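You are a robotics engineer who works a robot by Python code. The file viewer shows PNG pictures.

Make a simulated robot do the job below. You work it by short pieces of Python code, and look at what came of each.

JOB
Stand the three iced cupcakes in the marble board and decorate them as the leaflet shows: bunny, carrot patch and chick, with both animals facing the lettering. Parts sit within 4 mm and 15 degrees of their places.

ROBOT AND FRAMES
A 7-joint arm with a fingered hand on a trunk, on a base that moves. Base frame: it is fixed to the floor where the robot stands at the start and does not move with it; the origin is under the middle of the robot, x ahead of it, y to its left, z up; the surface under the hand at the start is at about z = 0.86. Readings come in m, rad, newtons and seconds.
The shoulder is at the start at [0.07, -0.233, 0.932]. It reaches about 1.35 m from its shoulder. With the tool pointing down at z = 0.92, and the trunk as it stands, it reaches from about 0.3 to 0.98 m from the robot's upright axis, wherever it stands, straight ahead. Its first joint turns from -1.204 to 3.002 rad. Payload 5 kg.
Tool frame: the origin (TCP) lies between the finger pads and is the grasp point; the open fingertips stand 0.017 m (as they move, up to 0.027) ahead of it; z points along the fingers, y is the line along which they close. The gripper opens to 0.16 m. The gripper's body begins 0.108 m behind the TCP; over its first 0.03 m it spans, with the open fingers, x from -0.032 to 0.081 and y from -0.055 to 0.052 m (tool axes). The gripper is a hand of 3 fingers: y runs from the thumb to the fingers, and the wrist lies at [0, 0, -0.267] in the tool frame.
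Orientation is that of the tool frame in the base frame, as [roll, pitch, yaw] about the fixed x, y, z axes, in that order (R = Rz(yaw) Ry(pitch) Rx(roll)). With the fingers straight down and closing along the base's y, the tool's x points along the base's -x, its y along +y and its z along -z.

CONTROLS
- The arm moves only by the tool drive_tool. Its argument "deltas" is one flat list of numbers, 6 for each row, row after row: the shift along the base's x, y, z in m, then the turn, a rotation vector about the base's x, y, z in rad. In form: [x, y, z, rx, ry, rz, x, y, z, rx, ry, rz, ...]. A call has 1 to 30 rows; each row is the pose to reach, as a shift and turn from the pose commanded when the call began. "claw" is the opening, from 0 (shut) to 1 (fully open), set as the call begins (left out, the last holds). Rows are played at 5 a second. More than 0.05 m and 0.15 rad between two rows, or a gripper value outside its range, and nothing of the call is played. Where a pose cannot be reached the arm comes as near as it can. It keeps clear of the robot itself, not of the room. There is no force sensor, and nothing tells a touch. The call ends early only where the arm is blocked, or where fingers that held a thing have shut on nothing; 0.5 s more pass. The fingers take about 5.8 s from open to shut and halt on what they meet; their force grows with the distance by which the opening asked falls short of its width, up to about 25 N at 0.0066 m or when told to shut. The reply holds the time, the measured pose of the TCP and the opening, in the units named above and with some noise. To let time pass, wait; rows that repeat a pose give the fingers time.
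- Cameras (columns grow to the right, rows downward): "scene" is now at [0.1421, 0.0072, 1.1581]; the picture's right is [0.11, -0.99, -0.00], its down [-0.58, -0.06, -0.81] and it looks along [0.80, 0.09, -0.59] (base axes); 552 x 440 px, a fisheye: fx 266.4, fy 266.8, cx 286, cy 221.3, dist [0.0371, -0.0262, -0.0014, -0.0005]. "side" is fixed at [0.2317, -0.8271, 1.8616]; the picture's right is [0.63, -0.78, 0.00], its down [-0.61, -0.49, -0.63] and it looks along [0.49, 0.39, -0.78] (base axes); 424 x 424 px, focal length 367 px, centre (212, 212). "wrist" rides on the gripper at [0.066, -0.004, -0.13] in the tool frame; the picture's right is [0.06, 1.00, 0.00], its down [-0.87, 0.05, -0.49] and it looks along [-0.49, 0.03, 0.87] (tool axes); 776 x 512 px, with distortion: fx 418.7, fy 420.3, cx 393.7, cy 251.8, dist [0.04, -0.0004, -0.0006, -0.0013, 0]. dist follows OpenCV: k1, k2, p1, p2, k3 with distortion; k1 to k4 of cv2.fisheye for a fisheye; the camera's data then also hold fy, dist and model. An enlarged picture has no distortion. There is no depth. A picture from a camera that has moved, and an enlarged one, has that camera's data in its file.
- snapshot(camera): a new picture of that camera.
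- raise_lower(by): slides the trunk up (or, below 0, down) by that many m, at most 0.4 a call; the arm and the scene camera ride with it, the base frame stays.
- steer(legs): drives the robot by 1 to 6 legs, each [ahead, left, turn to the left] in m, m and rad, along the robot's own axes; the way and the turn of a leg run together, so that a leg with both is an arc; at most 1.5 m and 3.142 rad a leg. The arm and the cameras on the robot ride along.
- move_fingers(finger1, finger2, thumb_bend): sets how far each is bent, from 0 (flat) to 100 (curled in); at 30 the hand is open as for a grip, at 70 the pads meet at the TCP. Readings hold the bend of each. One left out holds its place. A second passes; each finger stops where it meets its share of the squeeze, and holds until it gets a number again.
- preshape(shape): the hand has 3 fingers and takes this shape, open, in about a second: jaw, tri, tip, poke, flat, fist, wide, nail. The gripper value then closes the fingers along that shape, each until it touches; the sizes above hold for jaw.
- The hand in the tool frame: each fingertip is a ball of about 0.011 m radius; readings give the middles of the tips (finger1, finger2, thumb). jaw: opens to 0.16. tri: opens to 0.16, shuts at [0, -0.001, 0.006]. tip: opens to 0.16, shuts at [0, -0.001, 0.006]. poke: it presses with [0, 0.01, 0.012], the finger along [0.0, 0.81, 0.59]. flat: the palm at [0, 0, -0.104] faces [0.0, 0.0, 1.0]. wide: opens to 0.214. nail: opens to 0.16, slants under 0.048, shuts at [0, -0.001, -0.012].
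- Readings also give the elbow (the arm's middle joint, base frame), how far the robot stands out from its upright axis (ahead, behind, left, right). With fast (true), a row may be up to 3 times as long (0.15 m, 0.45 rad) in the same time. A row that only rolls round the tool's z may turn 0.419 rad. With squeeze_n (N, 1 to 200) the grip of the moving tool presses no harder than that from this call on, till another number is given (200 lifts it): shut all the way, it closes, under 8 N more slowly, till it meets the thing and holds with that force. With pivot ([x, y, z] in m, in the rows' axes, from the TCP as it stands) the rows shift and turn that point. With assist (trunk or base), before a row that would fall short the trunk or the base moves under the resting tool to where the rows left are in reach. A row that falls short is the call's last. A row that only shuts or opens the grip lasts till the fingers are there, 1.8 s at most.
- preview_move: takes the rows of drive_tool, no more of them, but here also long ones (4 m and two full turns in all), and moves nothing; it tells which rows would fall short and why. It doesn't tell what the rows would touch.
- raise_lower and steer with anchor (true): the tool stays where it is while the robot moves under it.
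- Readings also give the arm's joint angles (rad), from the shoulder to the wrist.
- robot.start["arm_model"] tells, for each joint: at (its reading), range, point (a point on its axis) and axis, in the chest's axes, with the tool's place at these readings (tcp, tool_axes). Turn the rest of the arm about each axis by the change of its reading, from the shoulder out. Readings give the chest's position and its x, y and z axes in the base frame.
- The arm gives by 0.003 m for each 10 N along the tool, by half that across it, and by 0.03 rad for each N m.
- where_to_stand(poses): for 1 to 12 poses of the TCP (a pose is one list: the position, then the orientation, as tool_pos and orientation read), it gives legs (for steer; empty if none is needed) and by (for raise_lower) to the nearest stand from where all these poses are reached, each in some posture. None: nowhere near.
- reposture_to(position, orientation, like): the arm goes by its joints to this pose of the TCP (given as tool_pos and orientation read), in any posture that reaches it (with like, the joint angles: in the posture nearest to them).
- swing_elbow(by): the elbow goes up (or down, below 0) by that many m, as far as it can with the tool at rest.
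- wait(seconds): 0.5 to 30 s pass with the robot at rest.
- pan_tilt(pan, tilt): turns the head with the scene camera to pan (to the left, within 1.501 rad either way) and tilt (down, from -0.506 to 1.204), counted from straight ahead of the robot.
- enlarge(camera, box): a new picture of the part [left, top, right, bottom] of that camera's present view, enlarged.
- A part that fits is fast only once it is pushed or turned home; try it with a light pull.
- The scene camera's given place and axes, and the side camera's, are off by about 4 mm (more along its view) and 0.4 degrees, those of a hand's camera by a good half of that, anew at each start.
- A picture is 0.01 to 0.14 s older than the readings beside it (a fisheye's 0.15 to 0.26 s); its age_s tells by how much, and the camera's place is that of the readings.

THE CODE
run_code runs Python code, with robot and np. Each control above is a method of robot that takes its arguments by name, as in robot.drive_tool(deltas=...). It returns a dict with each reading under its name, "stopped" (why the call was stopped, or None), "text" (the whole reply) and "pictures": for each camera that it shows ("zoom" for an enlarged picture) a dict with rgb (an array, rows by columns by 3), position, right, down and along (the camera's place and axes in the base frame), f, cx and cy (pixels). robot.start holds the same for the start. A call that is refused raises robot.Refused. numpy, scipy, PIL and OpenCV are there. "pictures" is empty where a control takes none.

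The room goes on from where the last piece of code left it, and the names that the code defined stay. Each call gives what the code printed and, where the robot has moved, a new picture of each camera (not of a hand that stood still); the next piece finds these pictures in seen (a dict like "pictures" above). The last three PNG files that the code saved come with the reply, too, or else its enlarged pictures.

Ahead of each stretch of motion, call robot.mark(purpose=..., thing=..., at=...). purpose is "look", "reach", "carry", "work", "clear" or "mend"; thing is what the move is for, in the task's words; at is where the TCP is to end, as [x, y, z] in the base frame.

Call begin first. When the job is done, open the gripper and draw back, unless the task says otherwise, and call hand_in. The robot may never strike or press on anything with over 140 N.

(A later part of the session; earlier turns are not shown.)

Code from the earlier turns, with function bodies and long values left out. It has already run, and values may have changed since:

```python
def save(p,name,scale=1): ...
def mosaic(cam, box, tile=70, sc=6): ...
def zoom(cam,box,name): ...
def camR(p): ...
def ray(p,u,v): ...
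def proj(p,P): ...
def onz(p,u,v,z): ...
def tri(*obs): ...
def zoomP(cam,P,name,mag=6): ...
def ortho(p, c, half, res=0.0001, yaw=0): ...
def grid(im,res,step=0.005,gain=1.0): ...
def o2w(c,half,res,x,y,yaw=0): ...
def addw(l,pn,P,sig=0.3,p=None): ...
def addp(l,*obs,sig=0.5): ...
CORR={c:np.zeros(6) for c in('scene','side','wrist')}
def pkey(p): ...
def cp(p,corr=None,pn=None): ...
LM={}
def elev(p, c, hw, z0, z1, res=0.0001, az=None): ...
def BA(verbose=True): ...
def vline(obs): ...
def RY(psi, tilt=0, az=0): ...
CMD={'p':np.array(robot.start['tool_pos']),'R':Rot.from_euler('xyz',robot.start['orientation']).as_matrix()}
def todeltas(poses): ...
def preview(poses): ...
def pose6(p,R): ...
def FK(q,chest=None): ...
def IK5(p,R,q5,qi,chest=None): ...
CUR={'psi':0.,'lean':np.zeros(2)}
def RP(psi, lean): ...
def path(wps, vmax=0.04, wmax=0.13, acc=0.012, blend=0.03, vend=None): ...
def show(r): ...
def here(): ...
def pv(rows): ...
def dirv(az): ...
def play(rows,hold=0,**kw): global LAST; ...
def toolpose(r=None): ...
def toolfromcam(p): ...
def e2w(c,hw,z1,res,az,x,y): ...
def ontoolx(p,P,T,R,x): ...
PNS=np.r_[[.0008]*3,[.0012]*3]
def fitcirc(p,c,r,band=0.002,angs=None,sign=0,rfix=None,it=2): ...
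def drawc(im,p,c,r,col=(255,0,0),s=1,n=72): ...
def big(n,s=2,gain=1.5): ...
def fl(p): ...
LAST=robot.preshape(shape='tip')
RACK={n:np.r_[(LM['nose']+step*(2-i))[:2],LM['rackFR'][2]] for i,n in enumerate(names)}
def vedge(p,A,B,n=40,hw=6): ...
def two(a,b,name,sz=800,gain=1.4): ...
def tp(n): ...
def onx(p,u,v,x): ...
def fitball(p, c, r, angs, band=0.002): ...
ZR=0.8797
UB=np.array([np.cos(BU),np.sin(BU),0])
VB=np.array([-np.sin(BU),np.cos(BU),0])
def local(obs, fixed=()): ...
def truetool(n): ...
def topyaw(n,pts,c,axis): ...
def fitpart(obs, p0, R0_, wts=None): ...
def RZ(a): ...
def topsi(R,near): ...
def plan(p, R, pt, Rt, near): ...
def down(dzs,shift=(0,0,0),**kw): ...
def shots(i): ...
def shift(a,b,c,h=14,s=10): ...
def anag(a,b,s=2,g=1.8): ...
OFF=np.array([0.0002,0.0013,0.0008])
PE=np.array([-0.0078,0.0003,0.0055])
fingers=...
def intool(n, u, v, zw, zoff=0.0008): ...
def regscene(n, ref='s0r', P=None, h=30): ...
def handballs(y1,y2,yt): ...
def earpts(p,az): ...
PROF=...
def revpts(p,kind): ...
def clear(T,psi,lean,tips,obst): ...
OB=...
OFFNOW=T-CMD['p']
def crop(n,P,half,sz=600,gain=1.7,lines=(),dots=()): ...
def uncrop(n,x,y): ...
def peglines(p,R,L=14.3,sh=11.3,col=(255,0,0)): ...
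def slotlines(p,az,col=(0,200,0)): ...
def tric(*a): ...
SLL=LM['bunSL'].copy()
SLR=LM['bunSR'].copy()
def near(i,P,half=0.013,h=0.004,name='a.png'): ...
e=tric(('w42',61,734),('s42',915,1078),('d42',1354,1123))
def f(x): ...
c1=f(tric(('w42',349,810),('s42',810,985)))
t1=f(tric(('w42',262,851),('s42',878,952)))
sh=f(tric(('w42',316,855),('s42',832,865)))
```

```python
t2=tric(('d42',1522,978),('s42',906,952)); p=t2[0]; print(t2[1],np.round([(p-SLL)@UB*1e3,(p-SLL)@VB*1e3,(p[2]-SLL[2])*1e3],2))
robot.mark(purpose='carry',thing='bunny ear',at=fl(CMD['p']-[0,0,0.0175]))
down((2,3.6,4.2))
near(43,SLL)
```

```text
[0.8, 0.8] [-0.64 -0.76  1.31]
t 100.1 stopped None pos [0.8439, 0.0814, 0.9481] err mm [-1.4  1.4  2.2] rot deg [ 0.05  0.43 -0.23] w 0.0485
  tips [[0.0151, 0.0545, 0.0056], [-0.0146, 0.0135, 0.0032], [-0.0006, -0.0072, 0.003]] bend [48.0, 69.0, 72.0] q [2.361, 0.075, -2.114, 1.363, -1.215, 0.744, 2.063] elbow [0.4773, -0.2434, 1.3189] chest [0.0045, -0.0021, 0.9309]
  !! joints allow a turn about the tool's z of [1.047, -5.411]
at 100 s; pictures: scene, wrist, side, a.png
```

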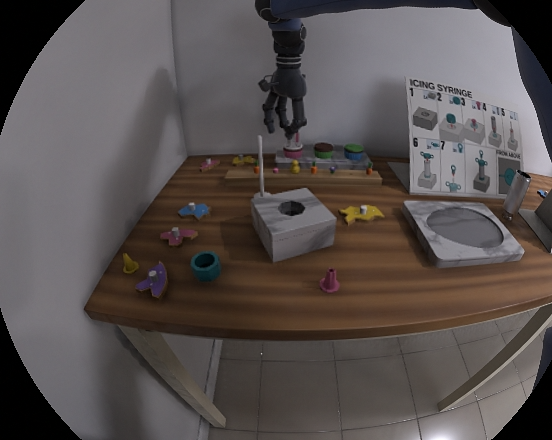

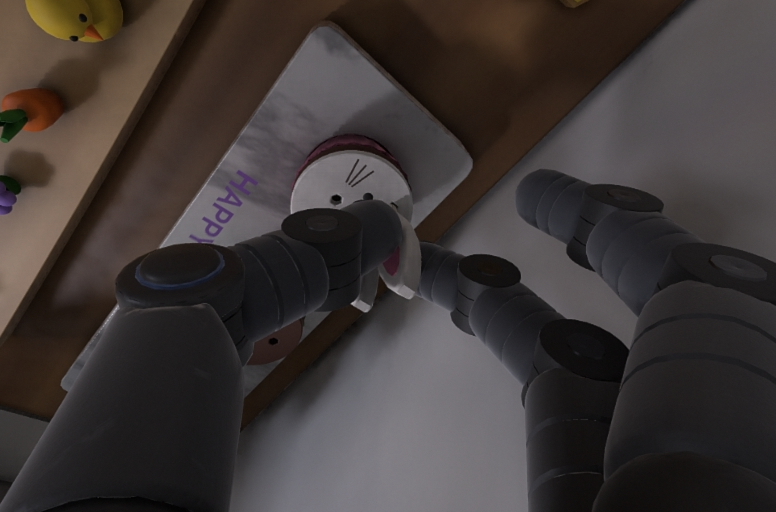

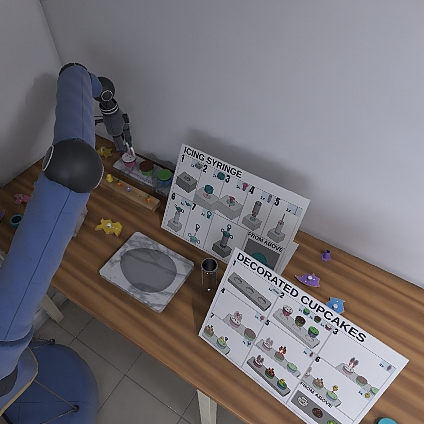

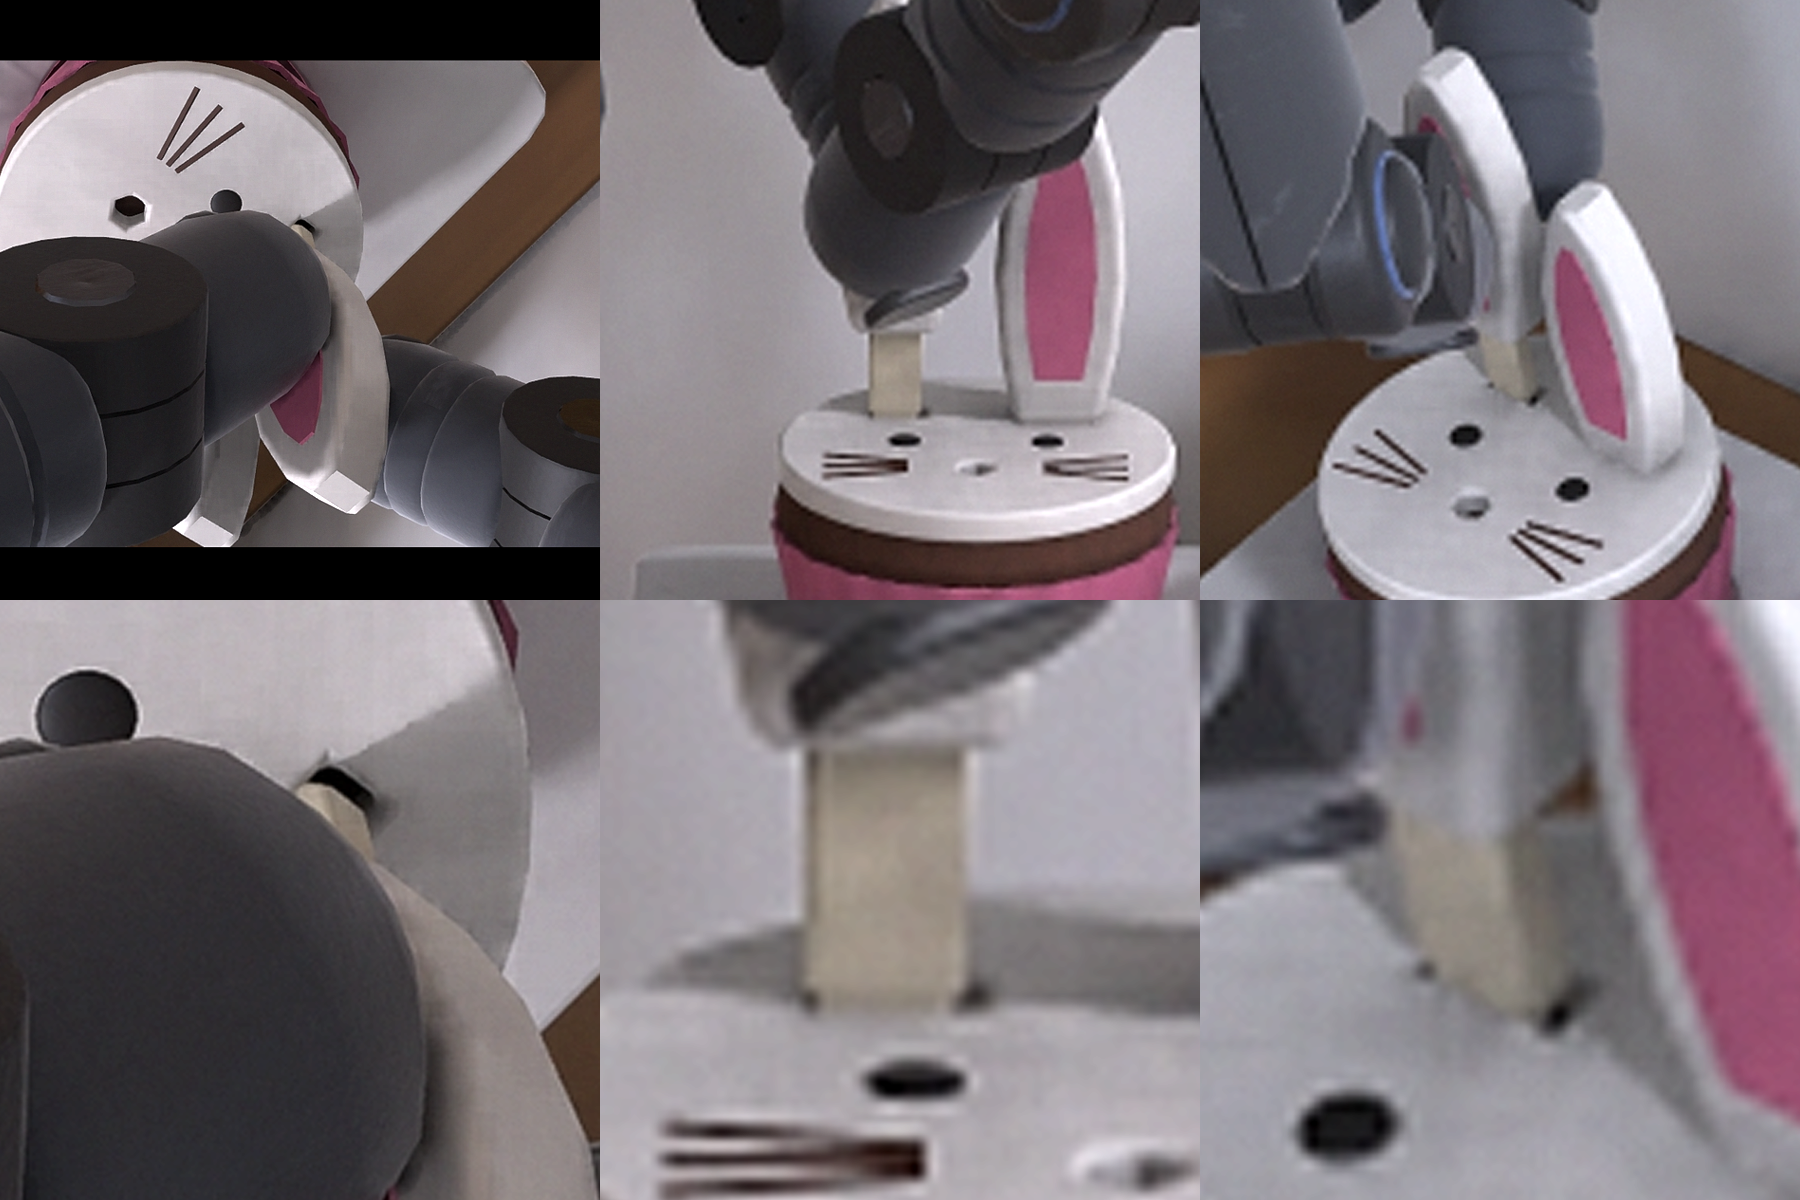

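```python
down((1.5,4,7,9.5,11.5,13,13.4),shift=0.0004*UB-0.0005*VB)
near(44,SLL)
```

```text
t 101.6 stopped None pos [0.8437, 0.0806, 0.9355] err mm [-2.1  1.1  3. ] rot deg [ 0.05  0.43 -0.23] w 0.0485
  tips [[0.0151, 0.0545, 0.0056], [-0.0146, 0.0135, 0.0032], [-0.0006, -0.0072, 0.003]] bend [48.0, 69.0, 72.0] q [2.356, 0.079, -2.122, 1.382, -1.189, 0.733, 2.086] elbow [0.4824, -0.244, 1.3158] chest [0.0044, -0.0021, 0.931]
  !! joints allow a turn about the tool's z of [1.047, -5.411]
at 102 s; pictures: scene, wrist, side, a.png
```

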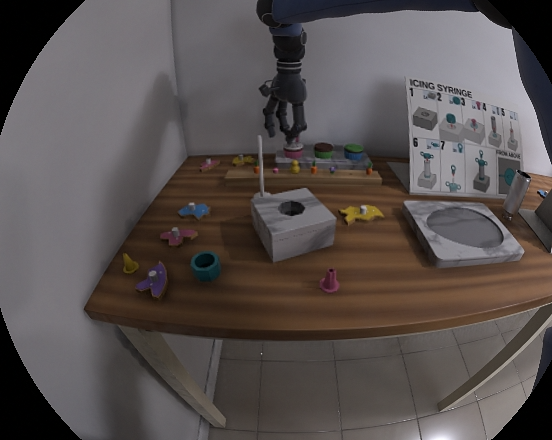

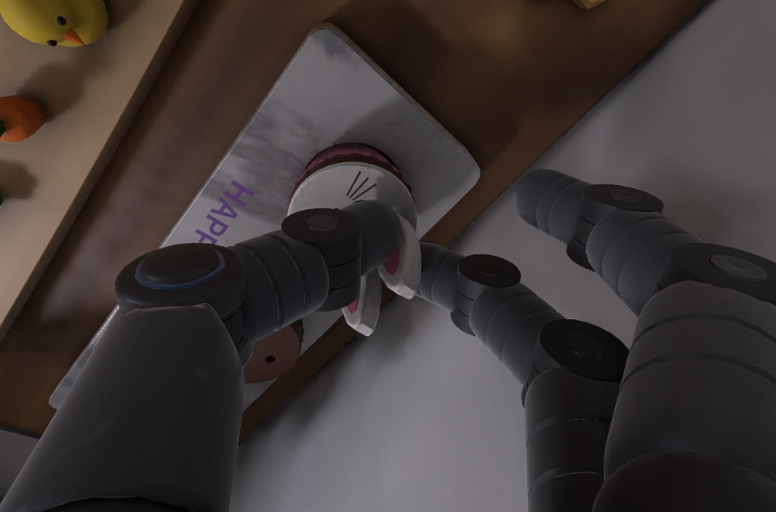

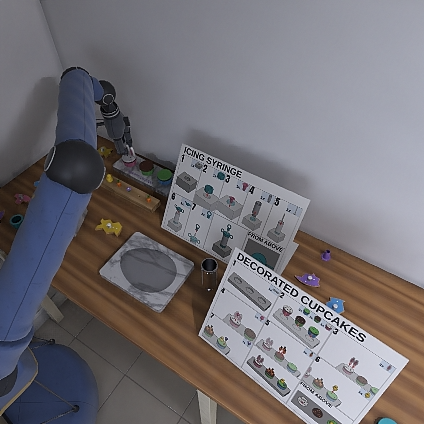

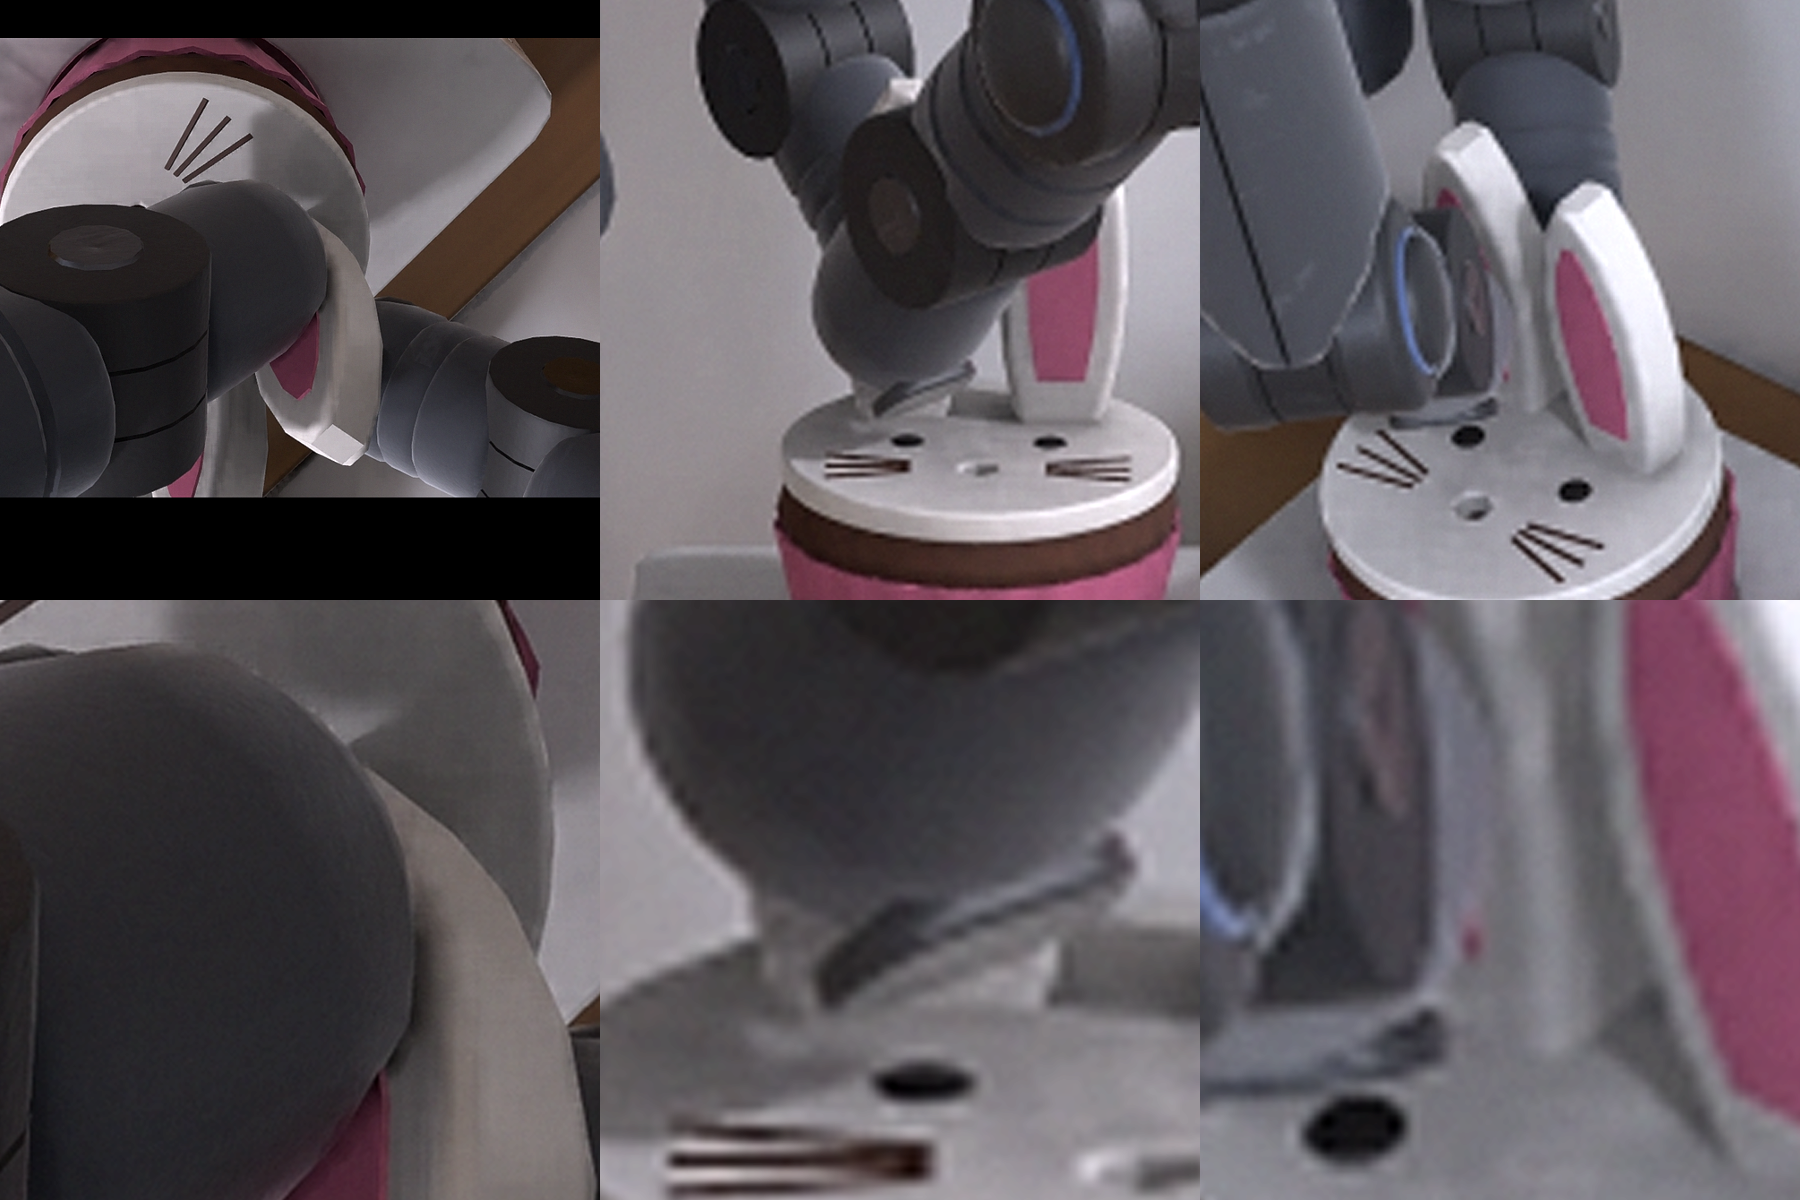

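```python
robot.mark(purpose='clear',thing='bunny ear',at=fl(CMD['p']+[0,0,0.05]))
fingers(finger2=65.5,thumb_bend=65.5)
near(45,SLL)
print(RACK, PROF, list(OB), OFF, OFFNOW)
OB['earL']=earpts(SLL-0.001*UB,185)
psiN=35
def T_for(P,psi,side=-1,zc=0.013,lean=(0,0),yc=-0.0003):
    return P+[0,0,zc]-RP(psi,lean)@np.array([side*0.0078,yc,0.0055])
N=np.r_[LM['bunN'][:2],0.910]
for ps in (20,25,30,35,40,50):
    print(ps,clear(T_for(N,ps),ps,(0,0),(0.0545,0.015,0.0165),OB),clear(T_for(N,ps),ps,(0,0),(0.0545,0.0195,0.021),OB))
```

```text
t 102.9 stopped None pos [0.8453, 0.0815, 0.9331] err mm [-0.5  2.   0.6] rot deg [ 0.05  0.43 -0.23] w 0.0618
  tips [[0.0151, 0.0545, 0.0056], [-0.0144, 0.0191, 0.0054], [-0.0006, -0.0208, 0.0041]] bend [48.0, 66.0, 65.0] q [2.354, 0.08, -2.122, 1.384, -1.187, 0.731, 2.087] elbow [0.4824, -0.244, 1.3158] chest [0.0045, -0.0021, 0.9309]
{'earL': array([0.7164, 0.1898, 0.88  ]), 'car1': array([0.7213, 0.144 , 0.88  ]), 'nose': array([0.7262, 0.0982, 0.88  ]), 'chick': array([0.7311, 0.0524, 0.88  ]), 'car2': array([0.736 , 0.0066, 0.88  ]), 'flower': array([ 0.7409, -0.0392,  0.88  ]), 'earR': array([ 0.7458, -0.085 ,  0.88  ]), 'car3': array([ 0.7507, -0.1307,  0.88  ])} {'car': ([0, 8, 13, 16, 18, 19, 33], [6, 6.8, 7, 6.8, 4, 2.5, 5.5]), 'nose': ([0, 2, 9.3, 13], [5.5, 6.5, 6.5, 3]), 'chick': ([0, 5, 10, 15, 19, 22, 26, 30, 34], [7, 11, 11.8, 10.5, 6.5, 7, 8, 7, 1]), 'flower': ([0, 7, 9, 12, 15, 17], [4.5, 5, 7.5, 8.5, 7, 2]), 'cake': ([-30, -10, 0, 0.01, 0.02, 0.03, 0.04], [23, 27.5, 26.5, 22, 17, 12, 6])} ['earR', 'bunny', 'plunger'] [0.0002 0.0013 0.0008] [0.001  0.002  0.0009]
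20 {'earR': (7.3, 'thDIP'), 'bunny': (2.3, 'thdistal'), 'earL': (3.5, 'f2distal')} {'earR': (7.4, 'thDIP'), 'bunny': (2.3, 'thdistal'), 'earL': (4.8, 'f2distal')}
25 {'earR': (5.3, 'thDIP'), 'bunny': (2.3, 'thdistal'), 'earL': (4.9, 'f2distal')} {'earR': (5.3, 'thDIP'), 'bunny': (2.3, 'thdistal'), 'earL': (6.6, 'f2distal')}
30 {'earR': (3.3, 'thDIP'), 'bunny': (2.3, 'thdistal'), 'earL': (6.4, 'f2distal')} {'earR': (3.4, 'thDIP'), 'bunny': (2.4, 'thdistal'), 'earL': (8.5, 'f2distal')}
35 {'earR': (1.9, 'thDIP'), 'bunny': (2.3, 'thdistal'), 'earL': (7.9, 'f2distal')} {'earR': (1.8, 'thDIP'), 'bunny': (2.3, 'thdistal'), 'earL': (10.2, 'f2distal')}
40 {'earR': (0.5, 'thDIP'), 'bunny': (2.4, 'thdistal'), 'earL': (9.3, 'f2distal')} {'earR': (0.5, 'thDIP'), 'bunny': (2.3, 'thdistal'), 'earL': (12.0, 'f2distal')}
50 {'earR': (-3.1, 'thdistal'), 'bunny': (2.3, 'thdistal'), 'earL': (10.5, 'thdistal')} {'earR': (-3.6, 'thdistal'), 'bunny': (2.3, 'thdistal'), 'earL': (12.1, 'thdistal')}
at 103 s; pictures: scene, wrist, side, a.png
```

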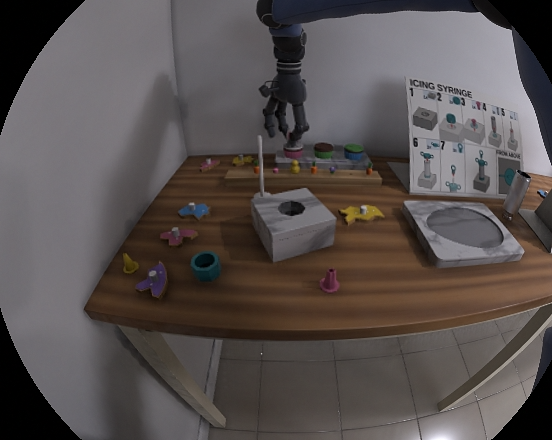

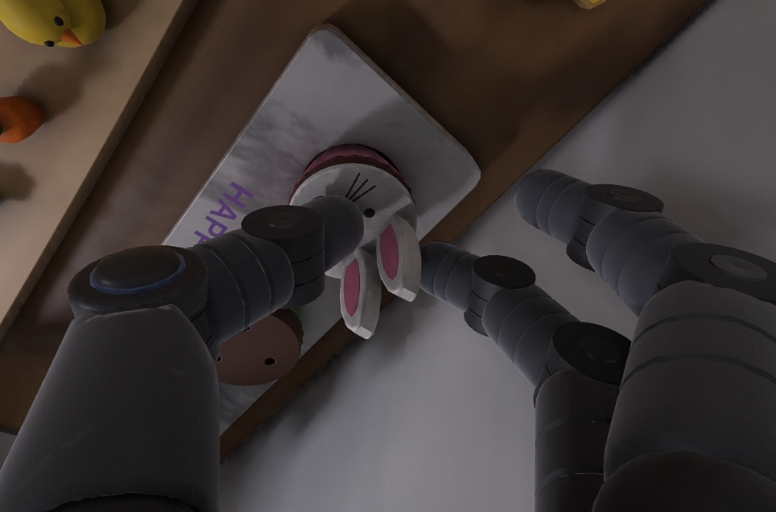

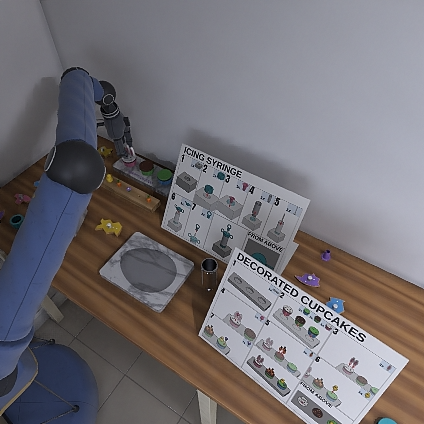

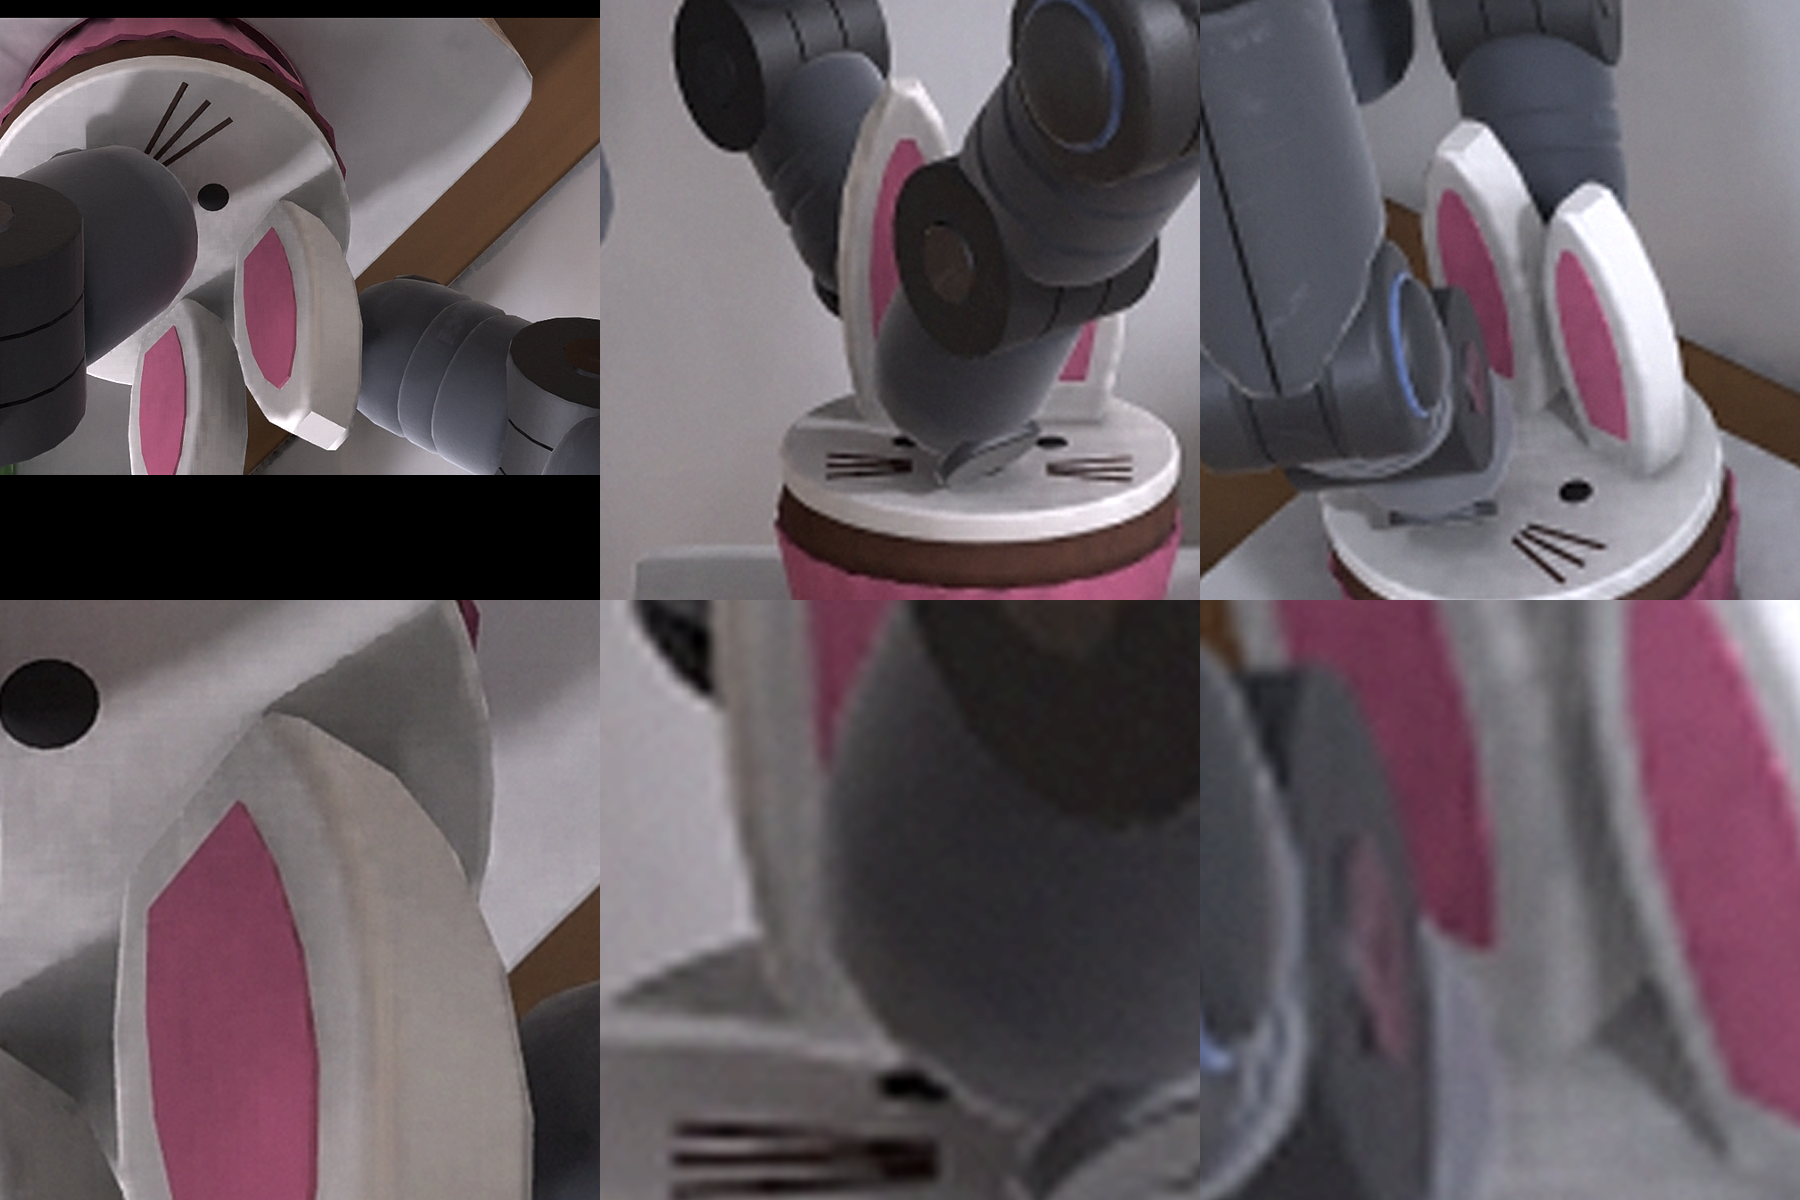

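```python
RS=np.array([-0.0025,0,0])
for k_,kind in (('car1','car'),('chick','chick'),('car2','car'),('flower','flower'),('car3','car'),('nose','nose')):
    OB[k_]=revpts(np.r_[RACK[k_][:2],ZR]+RS,kind)
def pathclear(rows,tips,ob,skip=(),off=None):
    off=OFF if off is None else off
    best={}
    rows=np.vstack([np.r_[CMD['p'],CUR['psi'],CUR['lean']],rows])
    for i in range(len(rows)-1):
        for t in (0.33,0.67,1):
            x=rows[i]*(1-t)+rows[i+1]*t
            c=clear(x[:3]+off,x[3],x[4:],tips,{k_:v for k_,v in ob.items() if k_ not in skip})
            for k_,v in c.items():
                if k_ not in best or v[0]<best[k_][0]: best[k_]=v+(i,)
    return best
Pn=np.r_[RACK['nose'][:2],ZR]+RS
Tn=T_for(Pn,25)-OFF
p0=CMD['p'].copy()
rows=path([(p0+[0,0,0.056]+0.004*UB,CUR['psi'],CUR['lean']),(np.r_[0.79,0.088,0.99],-5,(-3,0)),(Tn+[0,0,0.05],25,(0,0)),(Tn+[0,0,0.014],25,(0,0))],blend=[0.012,0.04,0.02])
print(len(rows),Tn); print(pathclear(rows,(0.0545,0.0191,0.0208),OB)); pv(rows)
```

```text
15 [0.7163 0.0939 0.8974]
{'wall': (11.0, 'f2PIP', 1), 'earR': (8.5, 'thdistal', 1), 'bunny': (7.8, 'thdistal', 0), 'earL': (4.4, 'f2distal', 0), 'car1': (0.8, 'f2distal', 14), 'chick': (3.1, 'thdistal', 14), 'nose': (11.9, 'f2distal', 14)}
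15 rows: every row is in reach
at 103 s; pictures: scene, wrist, side
```

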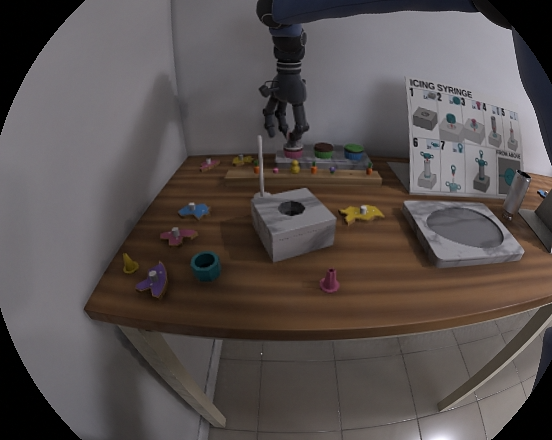

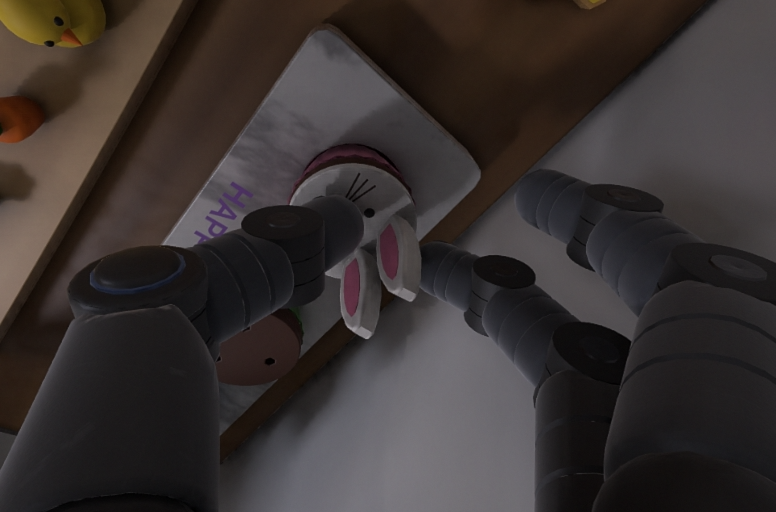

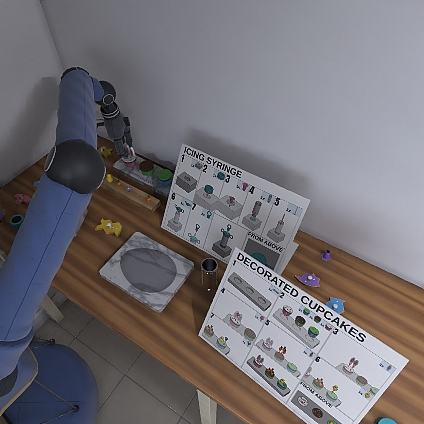

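```python
for ps in (-84,-70,-57,-46,-35,-25,-15,0):
    print(ps,clear(T_for(Pn,ps),ps,(0,0),(0.0545,0.0191,0.0208),OB))
print(LM); print(PE, PNS, CORR)
```

```text
-84 {'car1': (24.9, 'thdistal'), 'chick': (21.5, 'f2distal'), 'nose': (4.4, 'f2distal')}
-70 {'nose': (4.3, 'f2distal')}
-57 {'car1': (21.4, 'f1distal'), 'nose': (4.4, 'f2distal')}
-46 {'car1': (12.6, 'f1distal'), 'chick': (21.7, 'thdistal'), 'nose': (4.4, 'f2distal')}
-35 {'car1': (4.3, 'f1distal'), 'chick': (16.4, 'thDIP'), 'nose': (4.4, 'f2distal')}
-25 {'car1': (-1.8, 'f1distal'), 'chick': (10.2, 'thDIP'), 'nose': (4.4, 'f2distal')}
-15 {'plunger': (21.0, 'cam'), 'car1': (-3.8, 'f1distal'), 'chick': (3.6, 'thDIP'), 'nose': (4.4, 'f2distal')}
0 {'plunger': (24.2, 'cam'), 'car1': (-2.2, 'f2mid'), 'chick': (0.7, 'thDIP'), 'nose': (4.3, 'f2distal')}
{'brown0h1': array([0.6995, 0.3245, 0.898 ]), 'brown0h2': array([0.6899, 0.3013, 0.898 ]), 'brown0h3': array([0.6747, 0.3213, 0.898 ]), 'bun0eye1': array([ 0.4915, -0.0981,  0.8981]), 'bun0eye2': array([ 0.4733, -0.1034,  0.898 ]), 'bun0nose': array([ 0.4796, -0.0917,  0.898 ]), 'chickhead': array([0.7319, 0.0526, 0.9054]), 'earLtip': array([0.7165, 0.1898, 0.9237]), 'earRtip': array([ 0.7451, -0.0846,  0.9237]), 'flower': array([ 0.7404, -0.0391,  0.8942]), 'grn0fl': array([ 0.3892, -0.1149,  0.898 ]), 'grn0slot': array([ 0.4128, -0.1233,  0.8981]), 'holeL': array([0.8435, 0.0664, 0.8796]), 'holeM': array([ 0.8512, -0.0182,  0.8796]), 'holeR': array([ 0.8592, -0.1026,  0.8796]), 'nose': array([0.7257, 0.0981, 0.8864]), 'rackBR': array([ 0.7771, -0.156 ,  0.8801]), 'rackFL': array([0.689 , 0.2156, 0.88  ]), 'rackFR': array([ 0.7282, -0.1611,  0.8801]), 'bunH1': array([0.8408, 0.0766, 0.9374]), 'bunH2': array([0.8423, 0.0578, 0.9374]), 'brB': array([ 0.8664, -0.0167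,  0.9099]), 'brL': array([ 0.8436, -0.0062,  0.9099]), 'brR': array([ 0.8458, -0.0312,  0.9099]), 'brnH1': array([ 0.8665, -0.0182,  0.9335]), 'brnH2': array([ 0.8462, -0.0327,  0.9336]), 'bunE1': array([0.8429, 0.0759, 0.9103]), 'bunE2': array([0.8444, 0.057 , 0.9102]), 'bunN': array([0.8341, 0.0656, 0.9099]), 'grnH1': array([ 0.8536, -0.1167,  0.9341]), 'grnS1': array([ 0.853 , -0.1185,  0.9099]), 'grnSlot': array([ 0.8619, -0.0951,  0.9099]), 'slotR': array([ 0.7432, -0.0851,  0.8797]), 'bunSL': array([0.8543, 0.0779, 0.91  ]), 'bunSR': array([0.8557, 0.0569, 0.91  ]), 'slotL': array([0.7136, 0.1899, 0.8797]), 'bunSLe': array([0.8539, 0.0823, 0.91  ])}
[-0.0078  0.0003  0.0055] [0.0008 0.0008 0.0008 0.0012 0.0012 0.0012] {'scene': array([ 0.0007, -0.0004, -0.    ,  0.0043,  0.0016,  0.001 ]), 'side': array([-0.0007,  0.0019, -0.002 ,  0.0025,  0.0018,  0.0048]), 'wrist': array([ 0.0011, -0.0013, -0.0022,  0.0011,  0.0011,  0.0005])}
at 103 s; pictures: none, as the robot has not moved
```

```python
psiP=-50
Tn=T_for(Pn,psiP)-OFF
p0=CMD['p'].copy()
rows=path([(p0+[0,0,0.056]+0.003*UB,CUR['psi'],CUR['lean']),(np.r_[0.79,0.088,0.988],-48,(-3,0)),(Tn+[0,0,0.05],psiP,(0,0)),(Tn+[0,0,0.012],psiP,(0,0))],blend=[0.012,0.04,0.02])
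c=pathclear(rows,(0.0545,0.0191,0.0208),OB); print(len(rows),Tn,c)
assert min(v[0] for v in c.values())>3.5
robot.mark(purpose='reach',thing='bunny nose',at=fl(Tn))
play(rows)
near(46,Pn+[0,0,0.003])
```

```text
9 [0.7187 0.1031 0.8974] {'wall': (11.6, 'f2PIP', 1), 'earR': (8.8, 'thdistal', 1), 'bunny': (7.7, 'thdistal', 0), 'earL': (4.4, 'f2distal', 0), 'car1': (17.3, 'f1distal', 7), 'nose': (10.6, 'f2distal', 8)}
t 105.1 stopped None pos [0.7185, 0.1032, 0.9101] err mm [-0.2  0.1  0.7] rot deg [-0.13  0.16 -0.05] w 0.0625
  tips [[0.0151, 0.0545, 0.0056], [-0.0149, 0.0204, 0.0067], [0.0008, -0.0209, 0.0052]] bend [48.0, 65.0, 65.0] q [2.386, 0.113, -2.028, 1.614, -1.197, 0.792, 2.334] elbow [0.4653, -0.2654, 1.3297] chest [0.0043, -0.002, 0.9313]
  !! joints allow a turn about the tool's z of [0.698, -5.76]
at 105 s; pictures: scene, wrist, side, a.png
```

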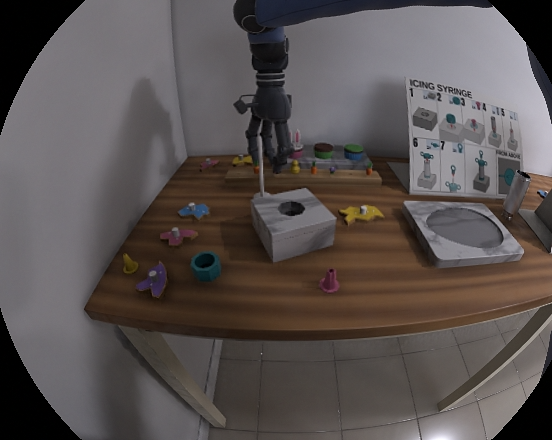

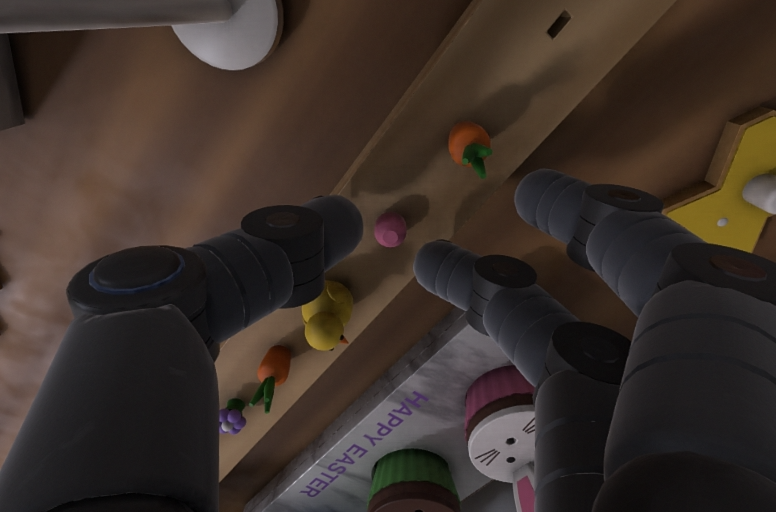

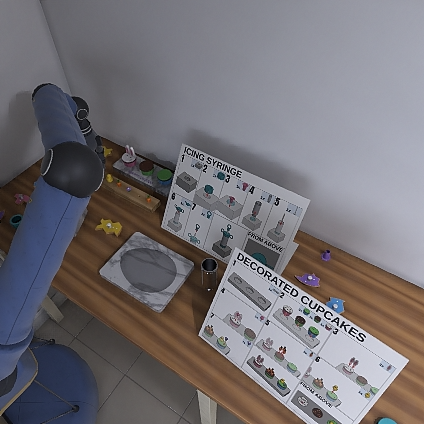

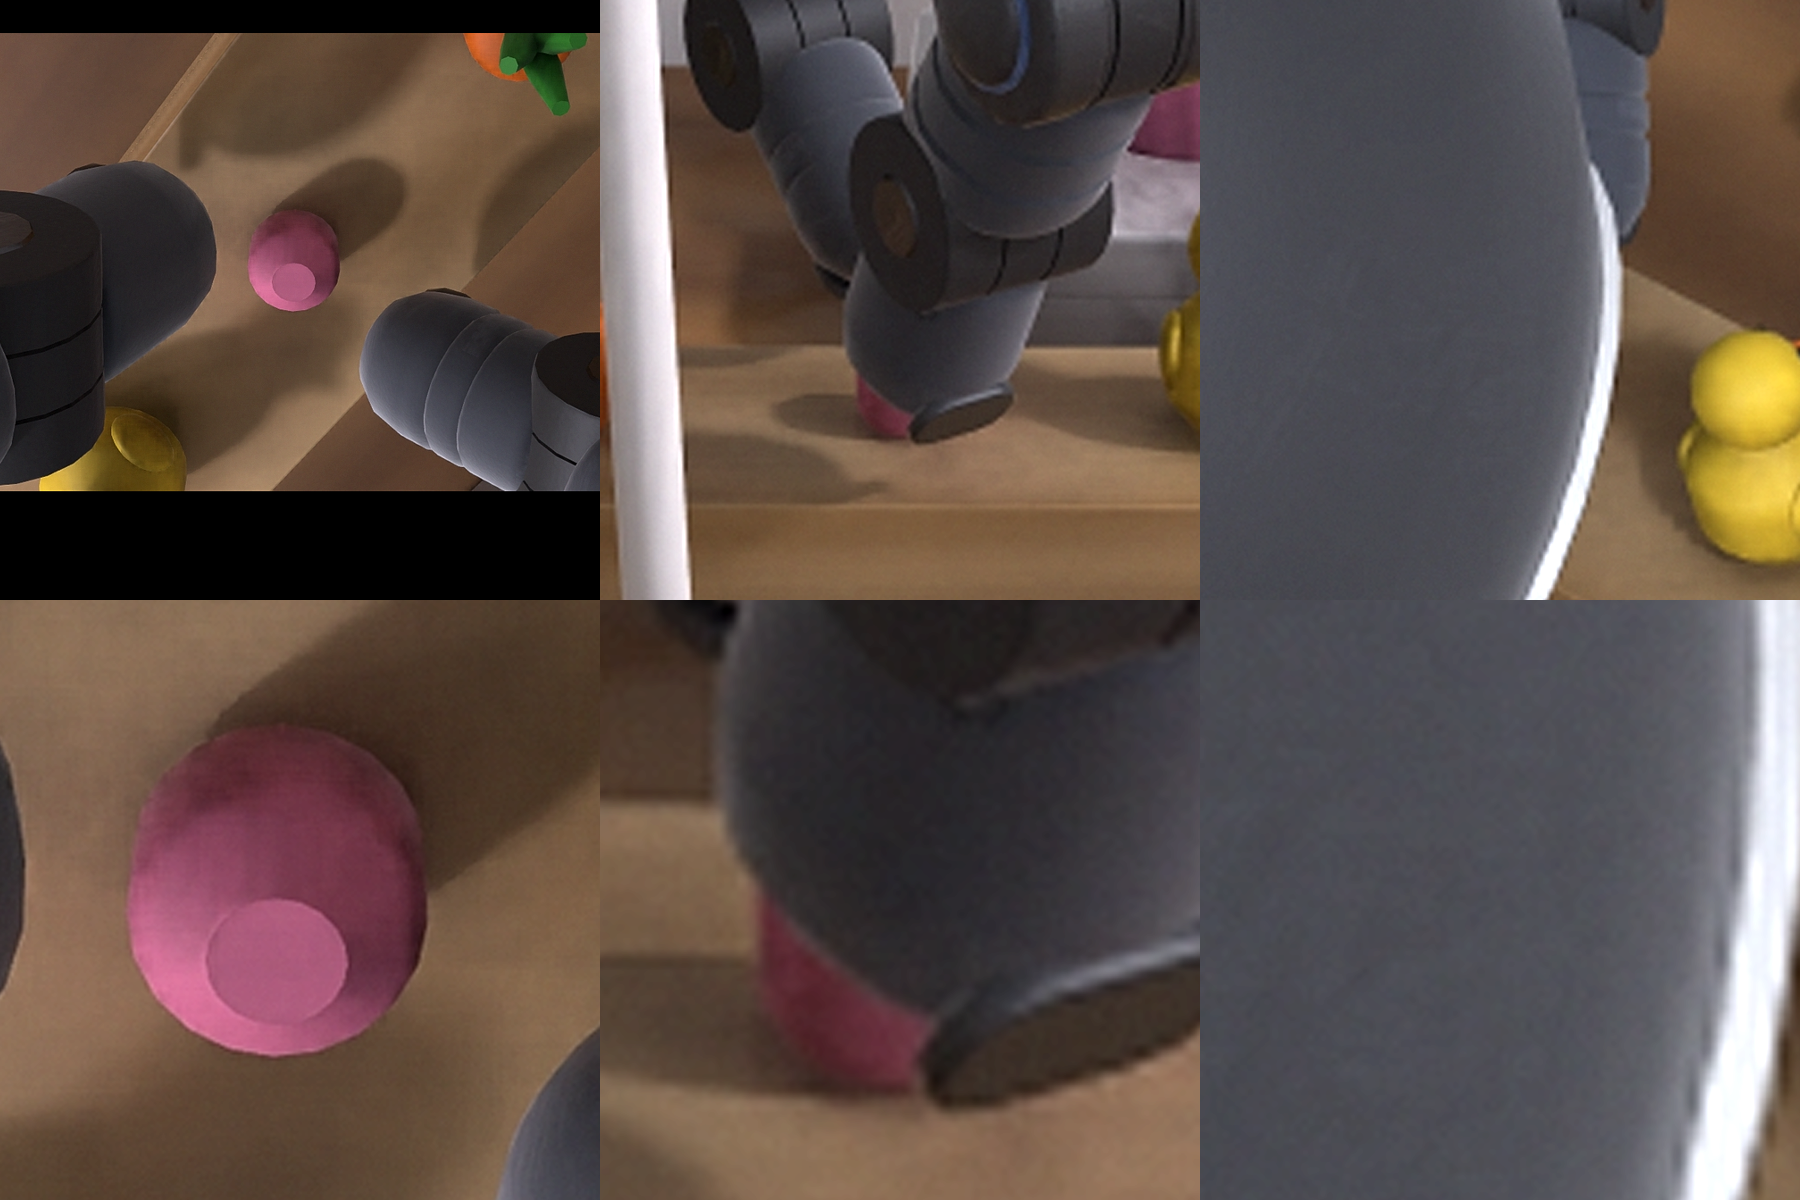

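```python
n,u,v=uncrop('w46',277,961); pt=intool(n,u,v,ZR+0.013); print('in tool',pt, 'world',onz(cp(n),u,v,ZR+0.013))
a=[intool(*uncrop('w46',x,y),ZR+0.0093) for x,y in((129,905),(427,905))]; print('dia',np.linalg.norm(a[0]-a[1]))
a=[intool(*uncrop('w46',x,y),ZR+0.013) for x,y in((207,961),(347,961))]; print('top dia',np.linalg.norm(a[0]-a[1]))
zoom('wrist',[330,180,460,290],'w46b'); big('w46b',1.5,1.7)
print(truetool('w46')[0]-CMD['p'],truetool('w46b')[0]-CMD['p'])
```

```text
in tool [-0.0088  0.0007  0.0175] world [0.7229 0.0977 0.8927]
dia 0.012915513764293339
top dia 0.005967124840596304
[-0.0012  0.0001 -0.0014] [-0.0012  0.0001 -0.0014]
at 105 s; pictures: 467_zoom.png
```

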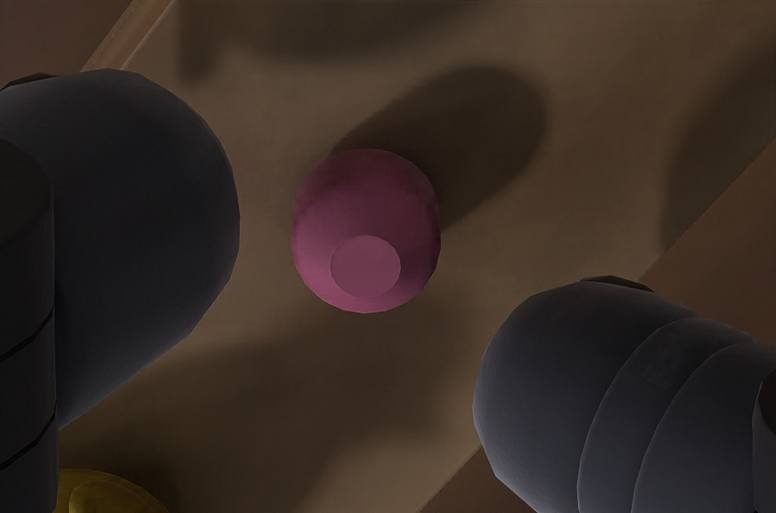

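```python
def balls(n,tips=None,which=(1,2)):
    tips=np.array(LAST['tips'] if tips is None else tips); out={}
    for i in which:
        r=0.0115 if i==2 else 0.0102; angs=np.arange(-80,40,3) if i==2 else np.arange(140,260,3)
        c,rr,inl=fitball(tp(n),tips[i],r,angs); o=tp(n)['position']; d=c-o; c2=o+d*(tips[i][2]-o[2])/d[2]
        out[i]=c2; print(i,'reading',tips[i],'seen',np.round(c2,4),'r',round(rr*1e3,2),'inl',round(inl,2))
    return out
print([k for k in LAST if k!='pictures'])
tk=[k for k in LAST if 'tip' in k][0]
B=balls('w46b',LAST[tk])
th_w=CMD['p']+OFF+CMD['R']@B[2]
c,rr,inl=fitball(cp('s46'),th_w,0.0115,np.arange(110,200,3)); print(th_w,c,rr,inl,(c-th_w)*1e3)
zoom('wrist',[200,0,600,400],'w46c'); zoomP('scene',np.r_[RACK['chick'][:2],0.9],'s46c',6); zoomP('side',np.r_[RACK['chick'][:2],0.9],'d46c',6)
H=np.r_[RACK['chick'][:2],0.9054]+RS
obs=[]
for n_ in ('w46c','s46c','d46c'):
    c,rr,inl=fitball(cp(n_),H,0.008,np.arange(0,180,4) if n_[0]=='w' else np.arange(180,360,4)); print(n_,c,rr,inl); uv=proj(cp(n_),c); obs.append(('head',n_,uv[0],uv[1]))
print(tri(*[(cp(o[1]),o[2],o[3]) for o in obs]), tri(*[(cp(o[1]),o[2],o[3]) for o in obs[1:]]))
```

```text
['stopped', 'text', 't', 'tool_pos', 'orientation', 'grip_width', 'shape', 'bend', 'fingertips', 'joint angles', 'elbow', "joints allow a turn about the tool's z of", 'trunk travel left (down, up)', 'robot x, y, heading', 'stands out', 'chest position', 'chest axes', 'head pan, tilt']
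1 reading [-0.0149  0.0204  0.0067] seen [-0.0147  0.0202  0.0067] r 10.14 inl 0.88
2 reading [ 0.0008 -0.0209  0.0052] seen [ 0.0004 -0.0212  0.0052] r 11.62 inl 1.0
[0.7025 0.0911 0.905 ] [0.7021 0.0915 0.9044] 0.010947500807783348 0.6333333333333333 [-0.3072  0.3666 -0.5555]
w46c [0.7285 0.0526 0.9052] 0.007872667203498688 0.8666666666666667
s46c [0.7285 0.0521 0.9051] 0.007919061043273645 0.9777777777777777
d46c [0.7298 0.0519 0.9056] 0.007469924851887344 0.4888888888888889
(array([0.7293, 0.0522, 0.9049]), [0.6, 0.1, 0.7]) (array([0.7301, 0.0524, 0.9047]), [0.3, 0.3])
at 105 s; pictures: 468_zoom.png, 470_zoom.png, 472_zoom.png
```

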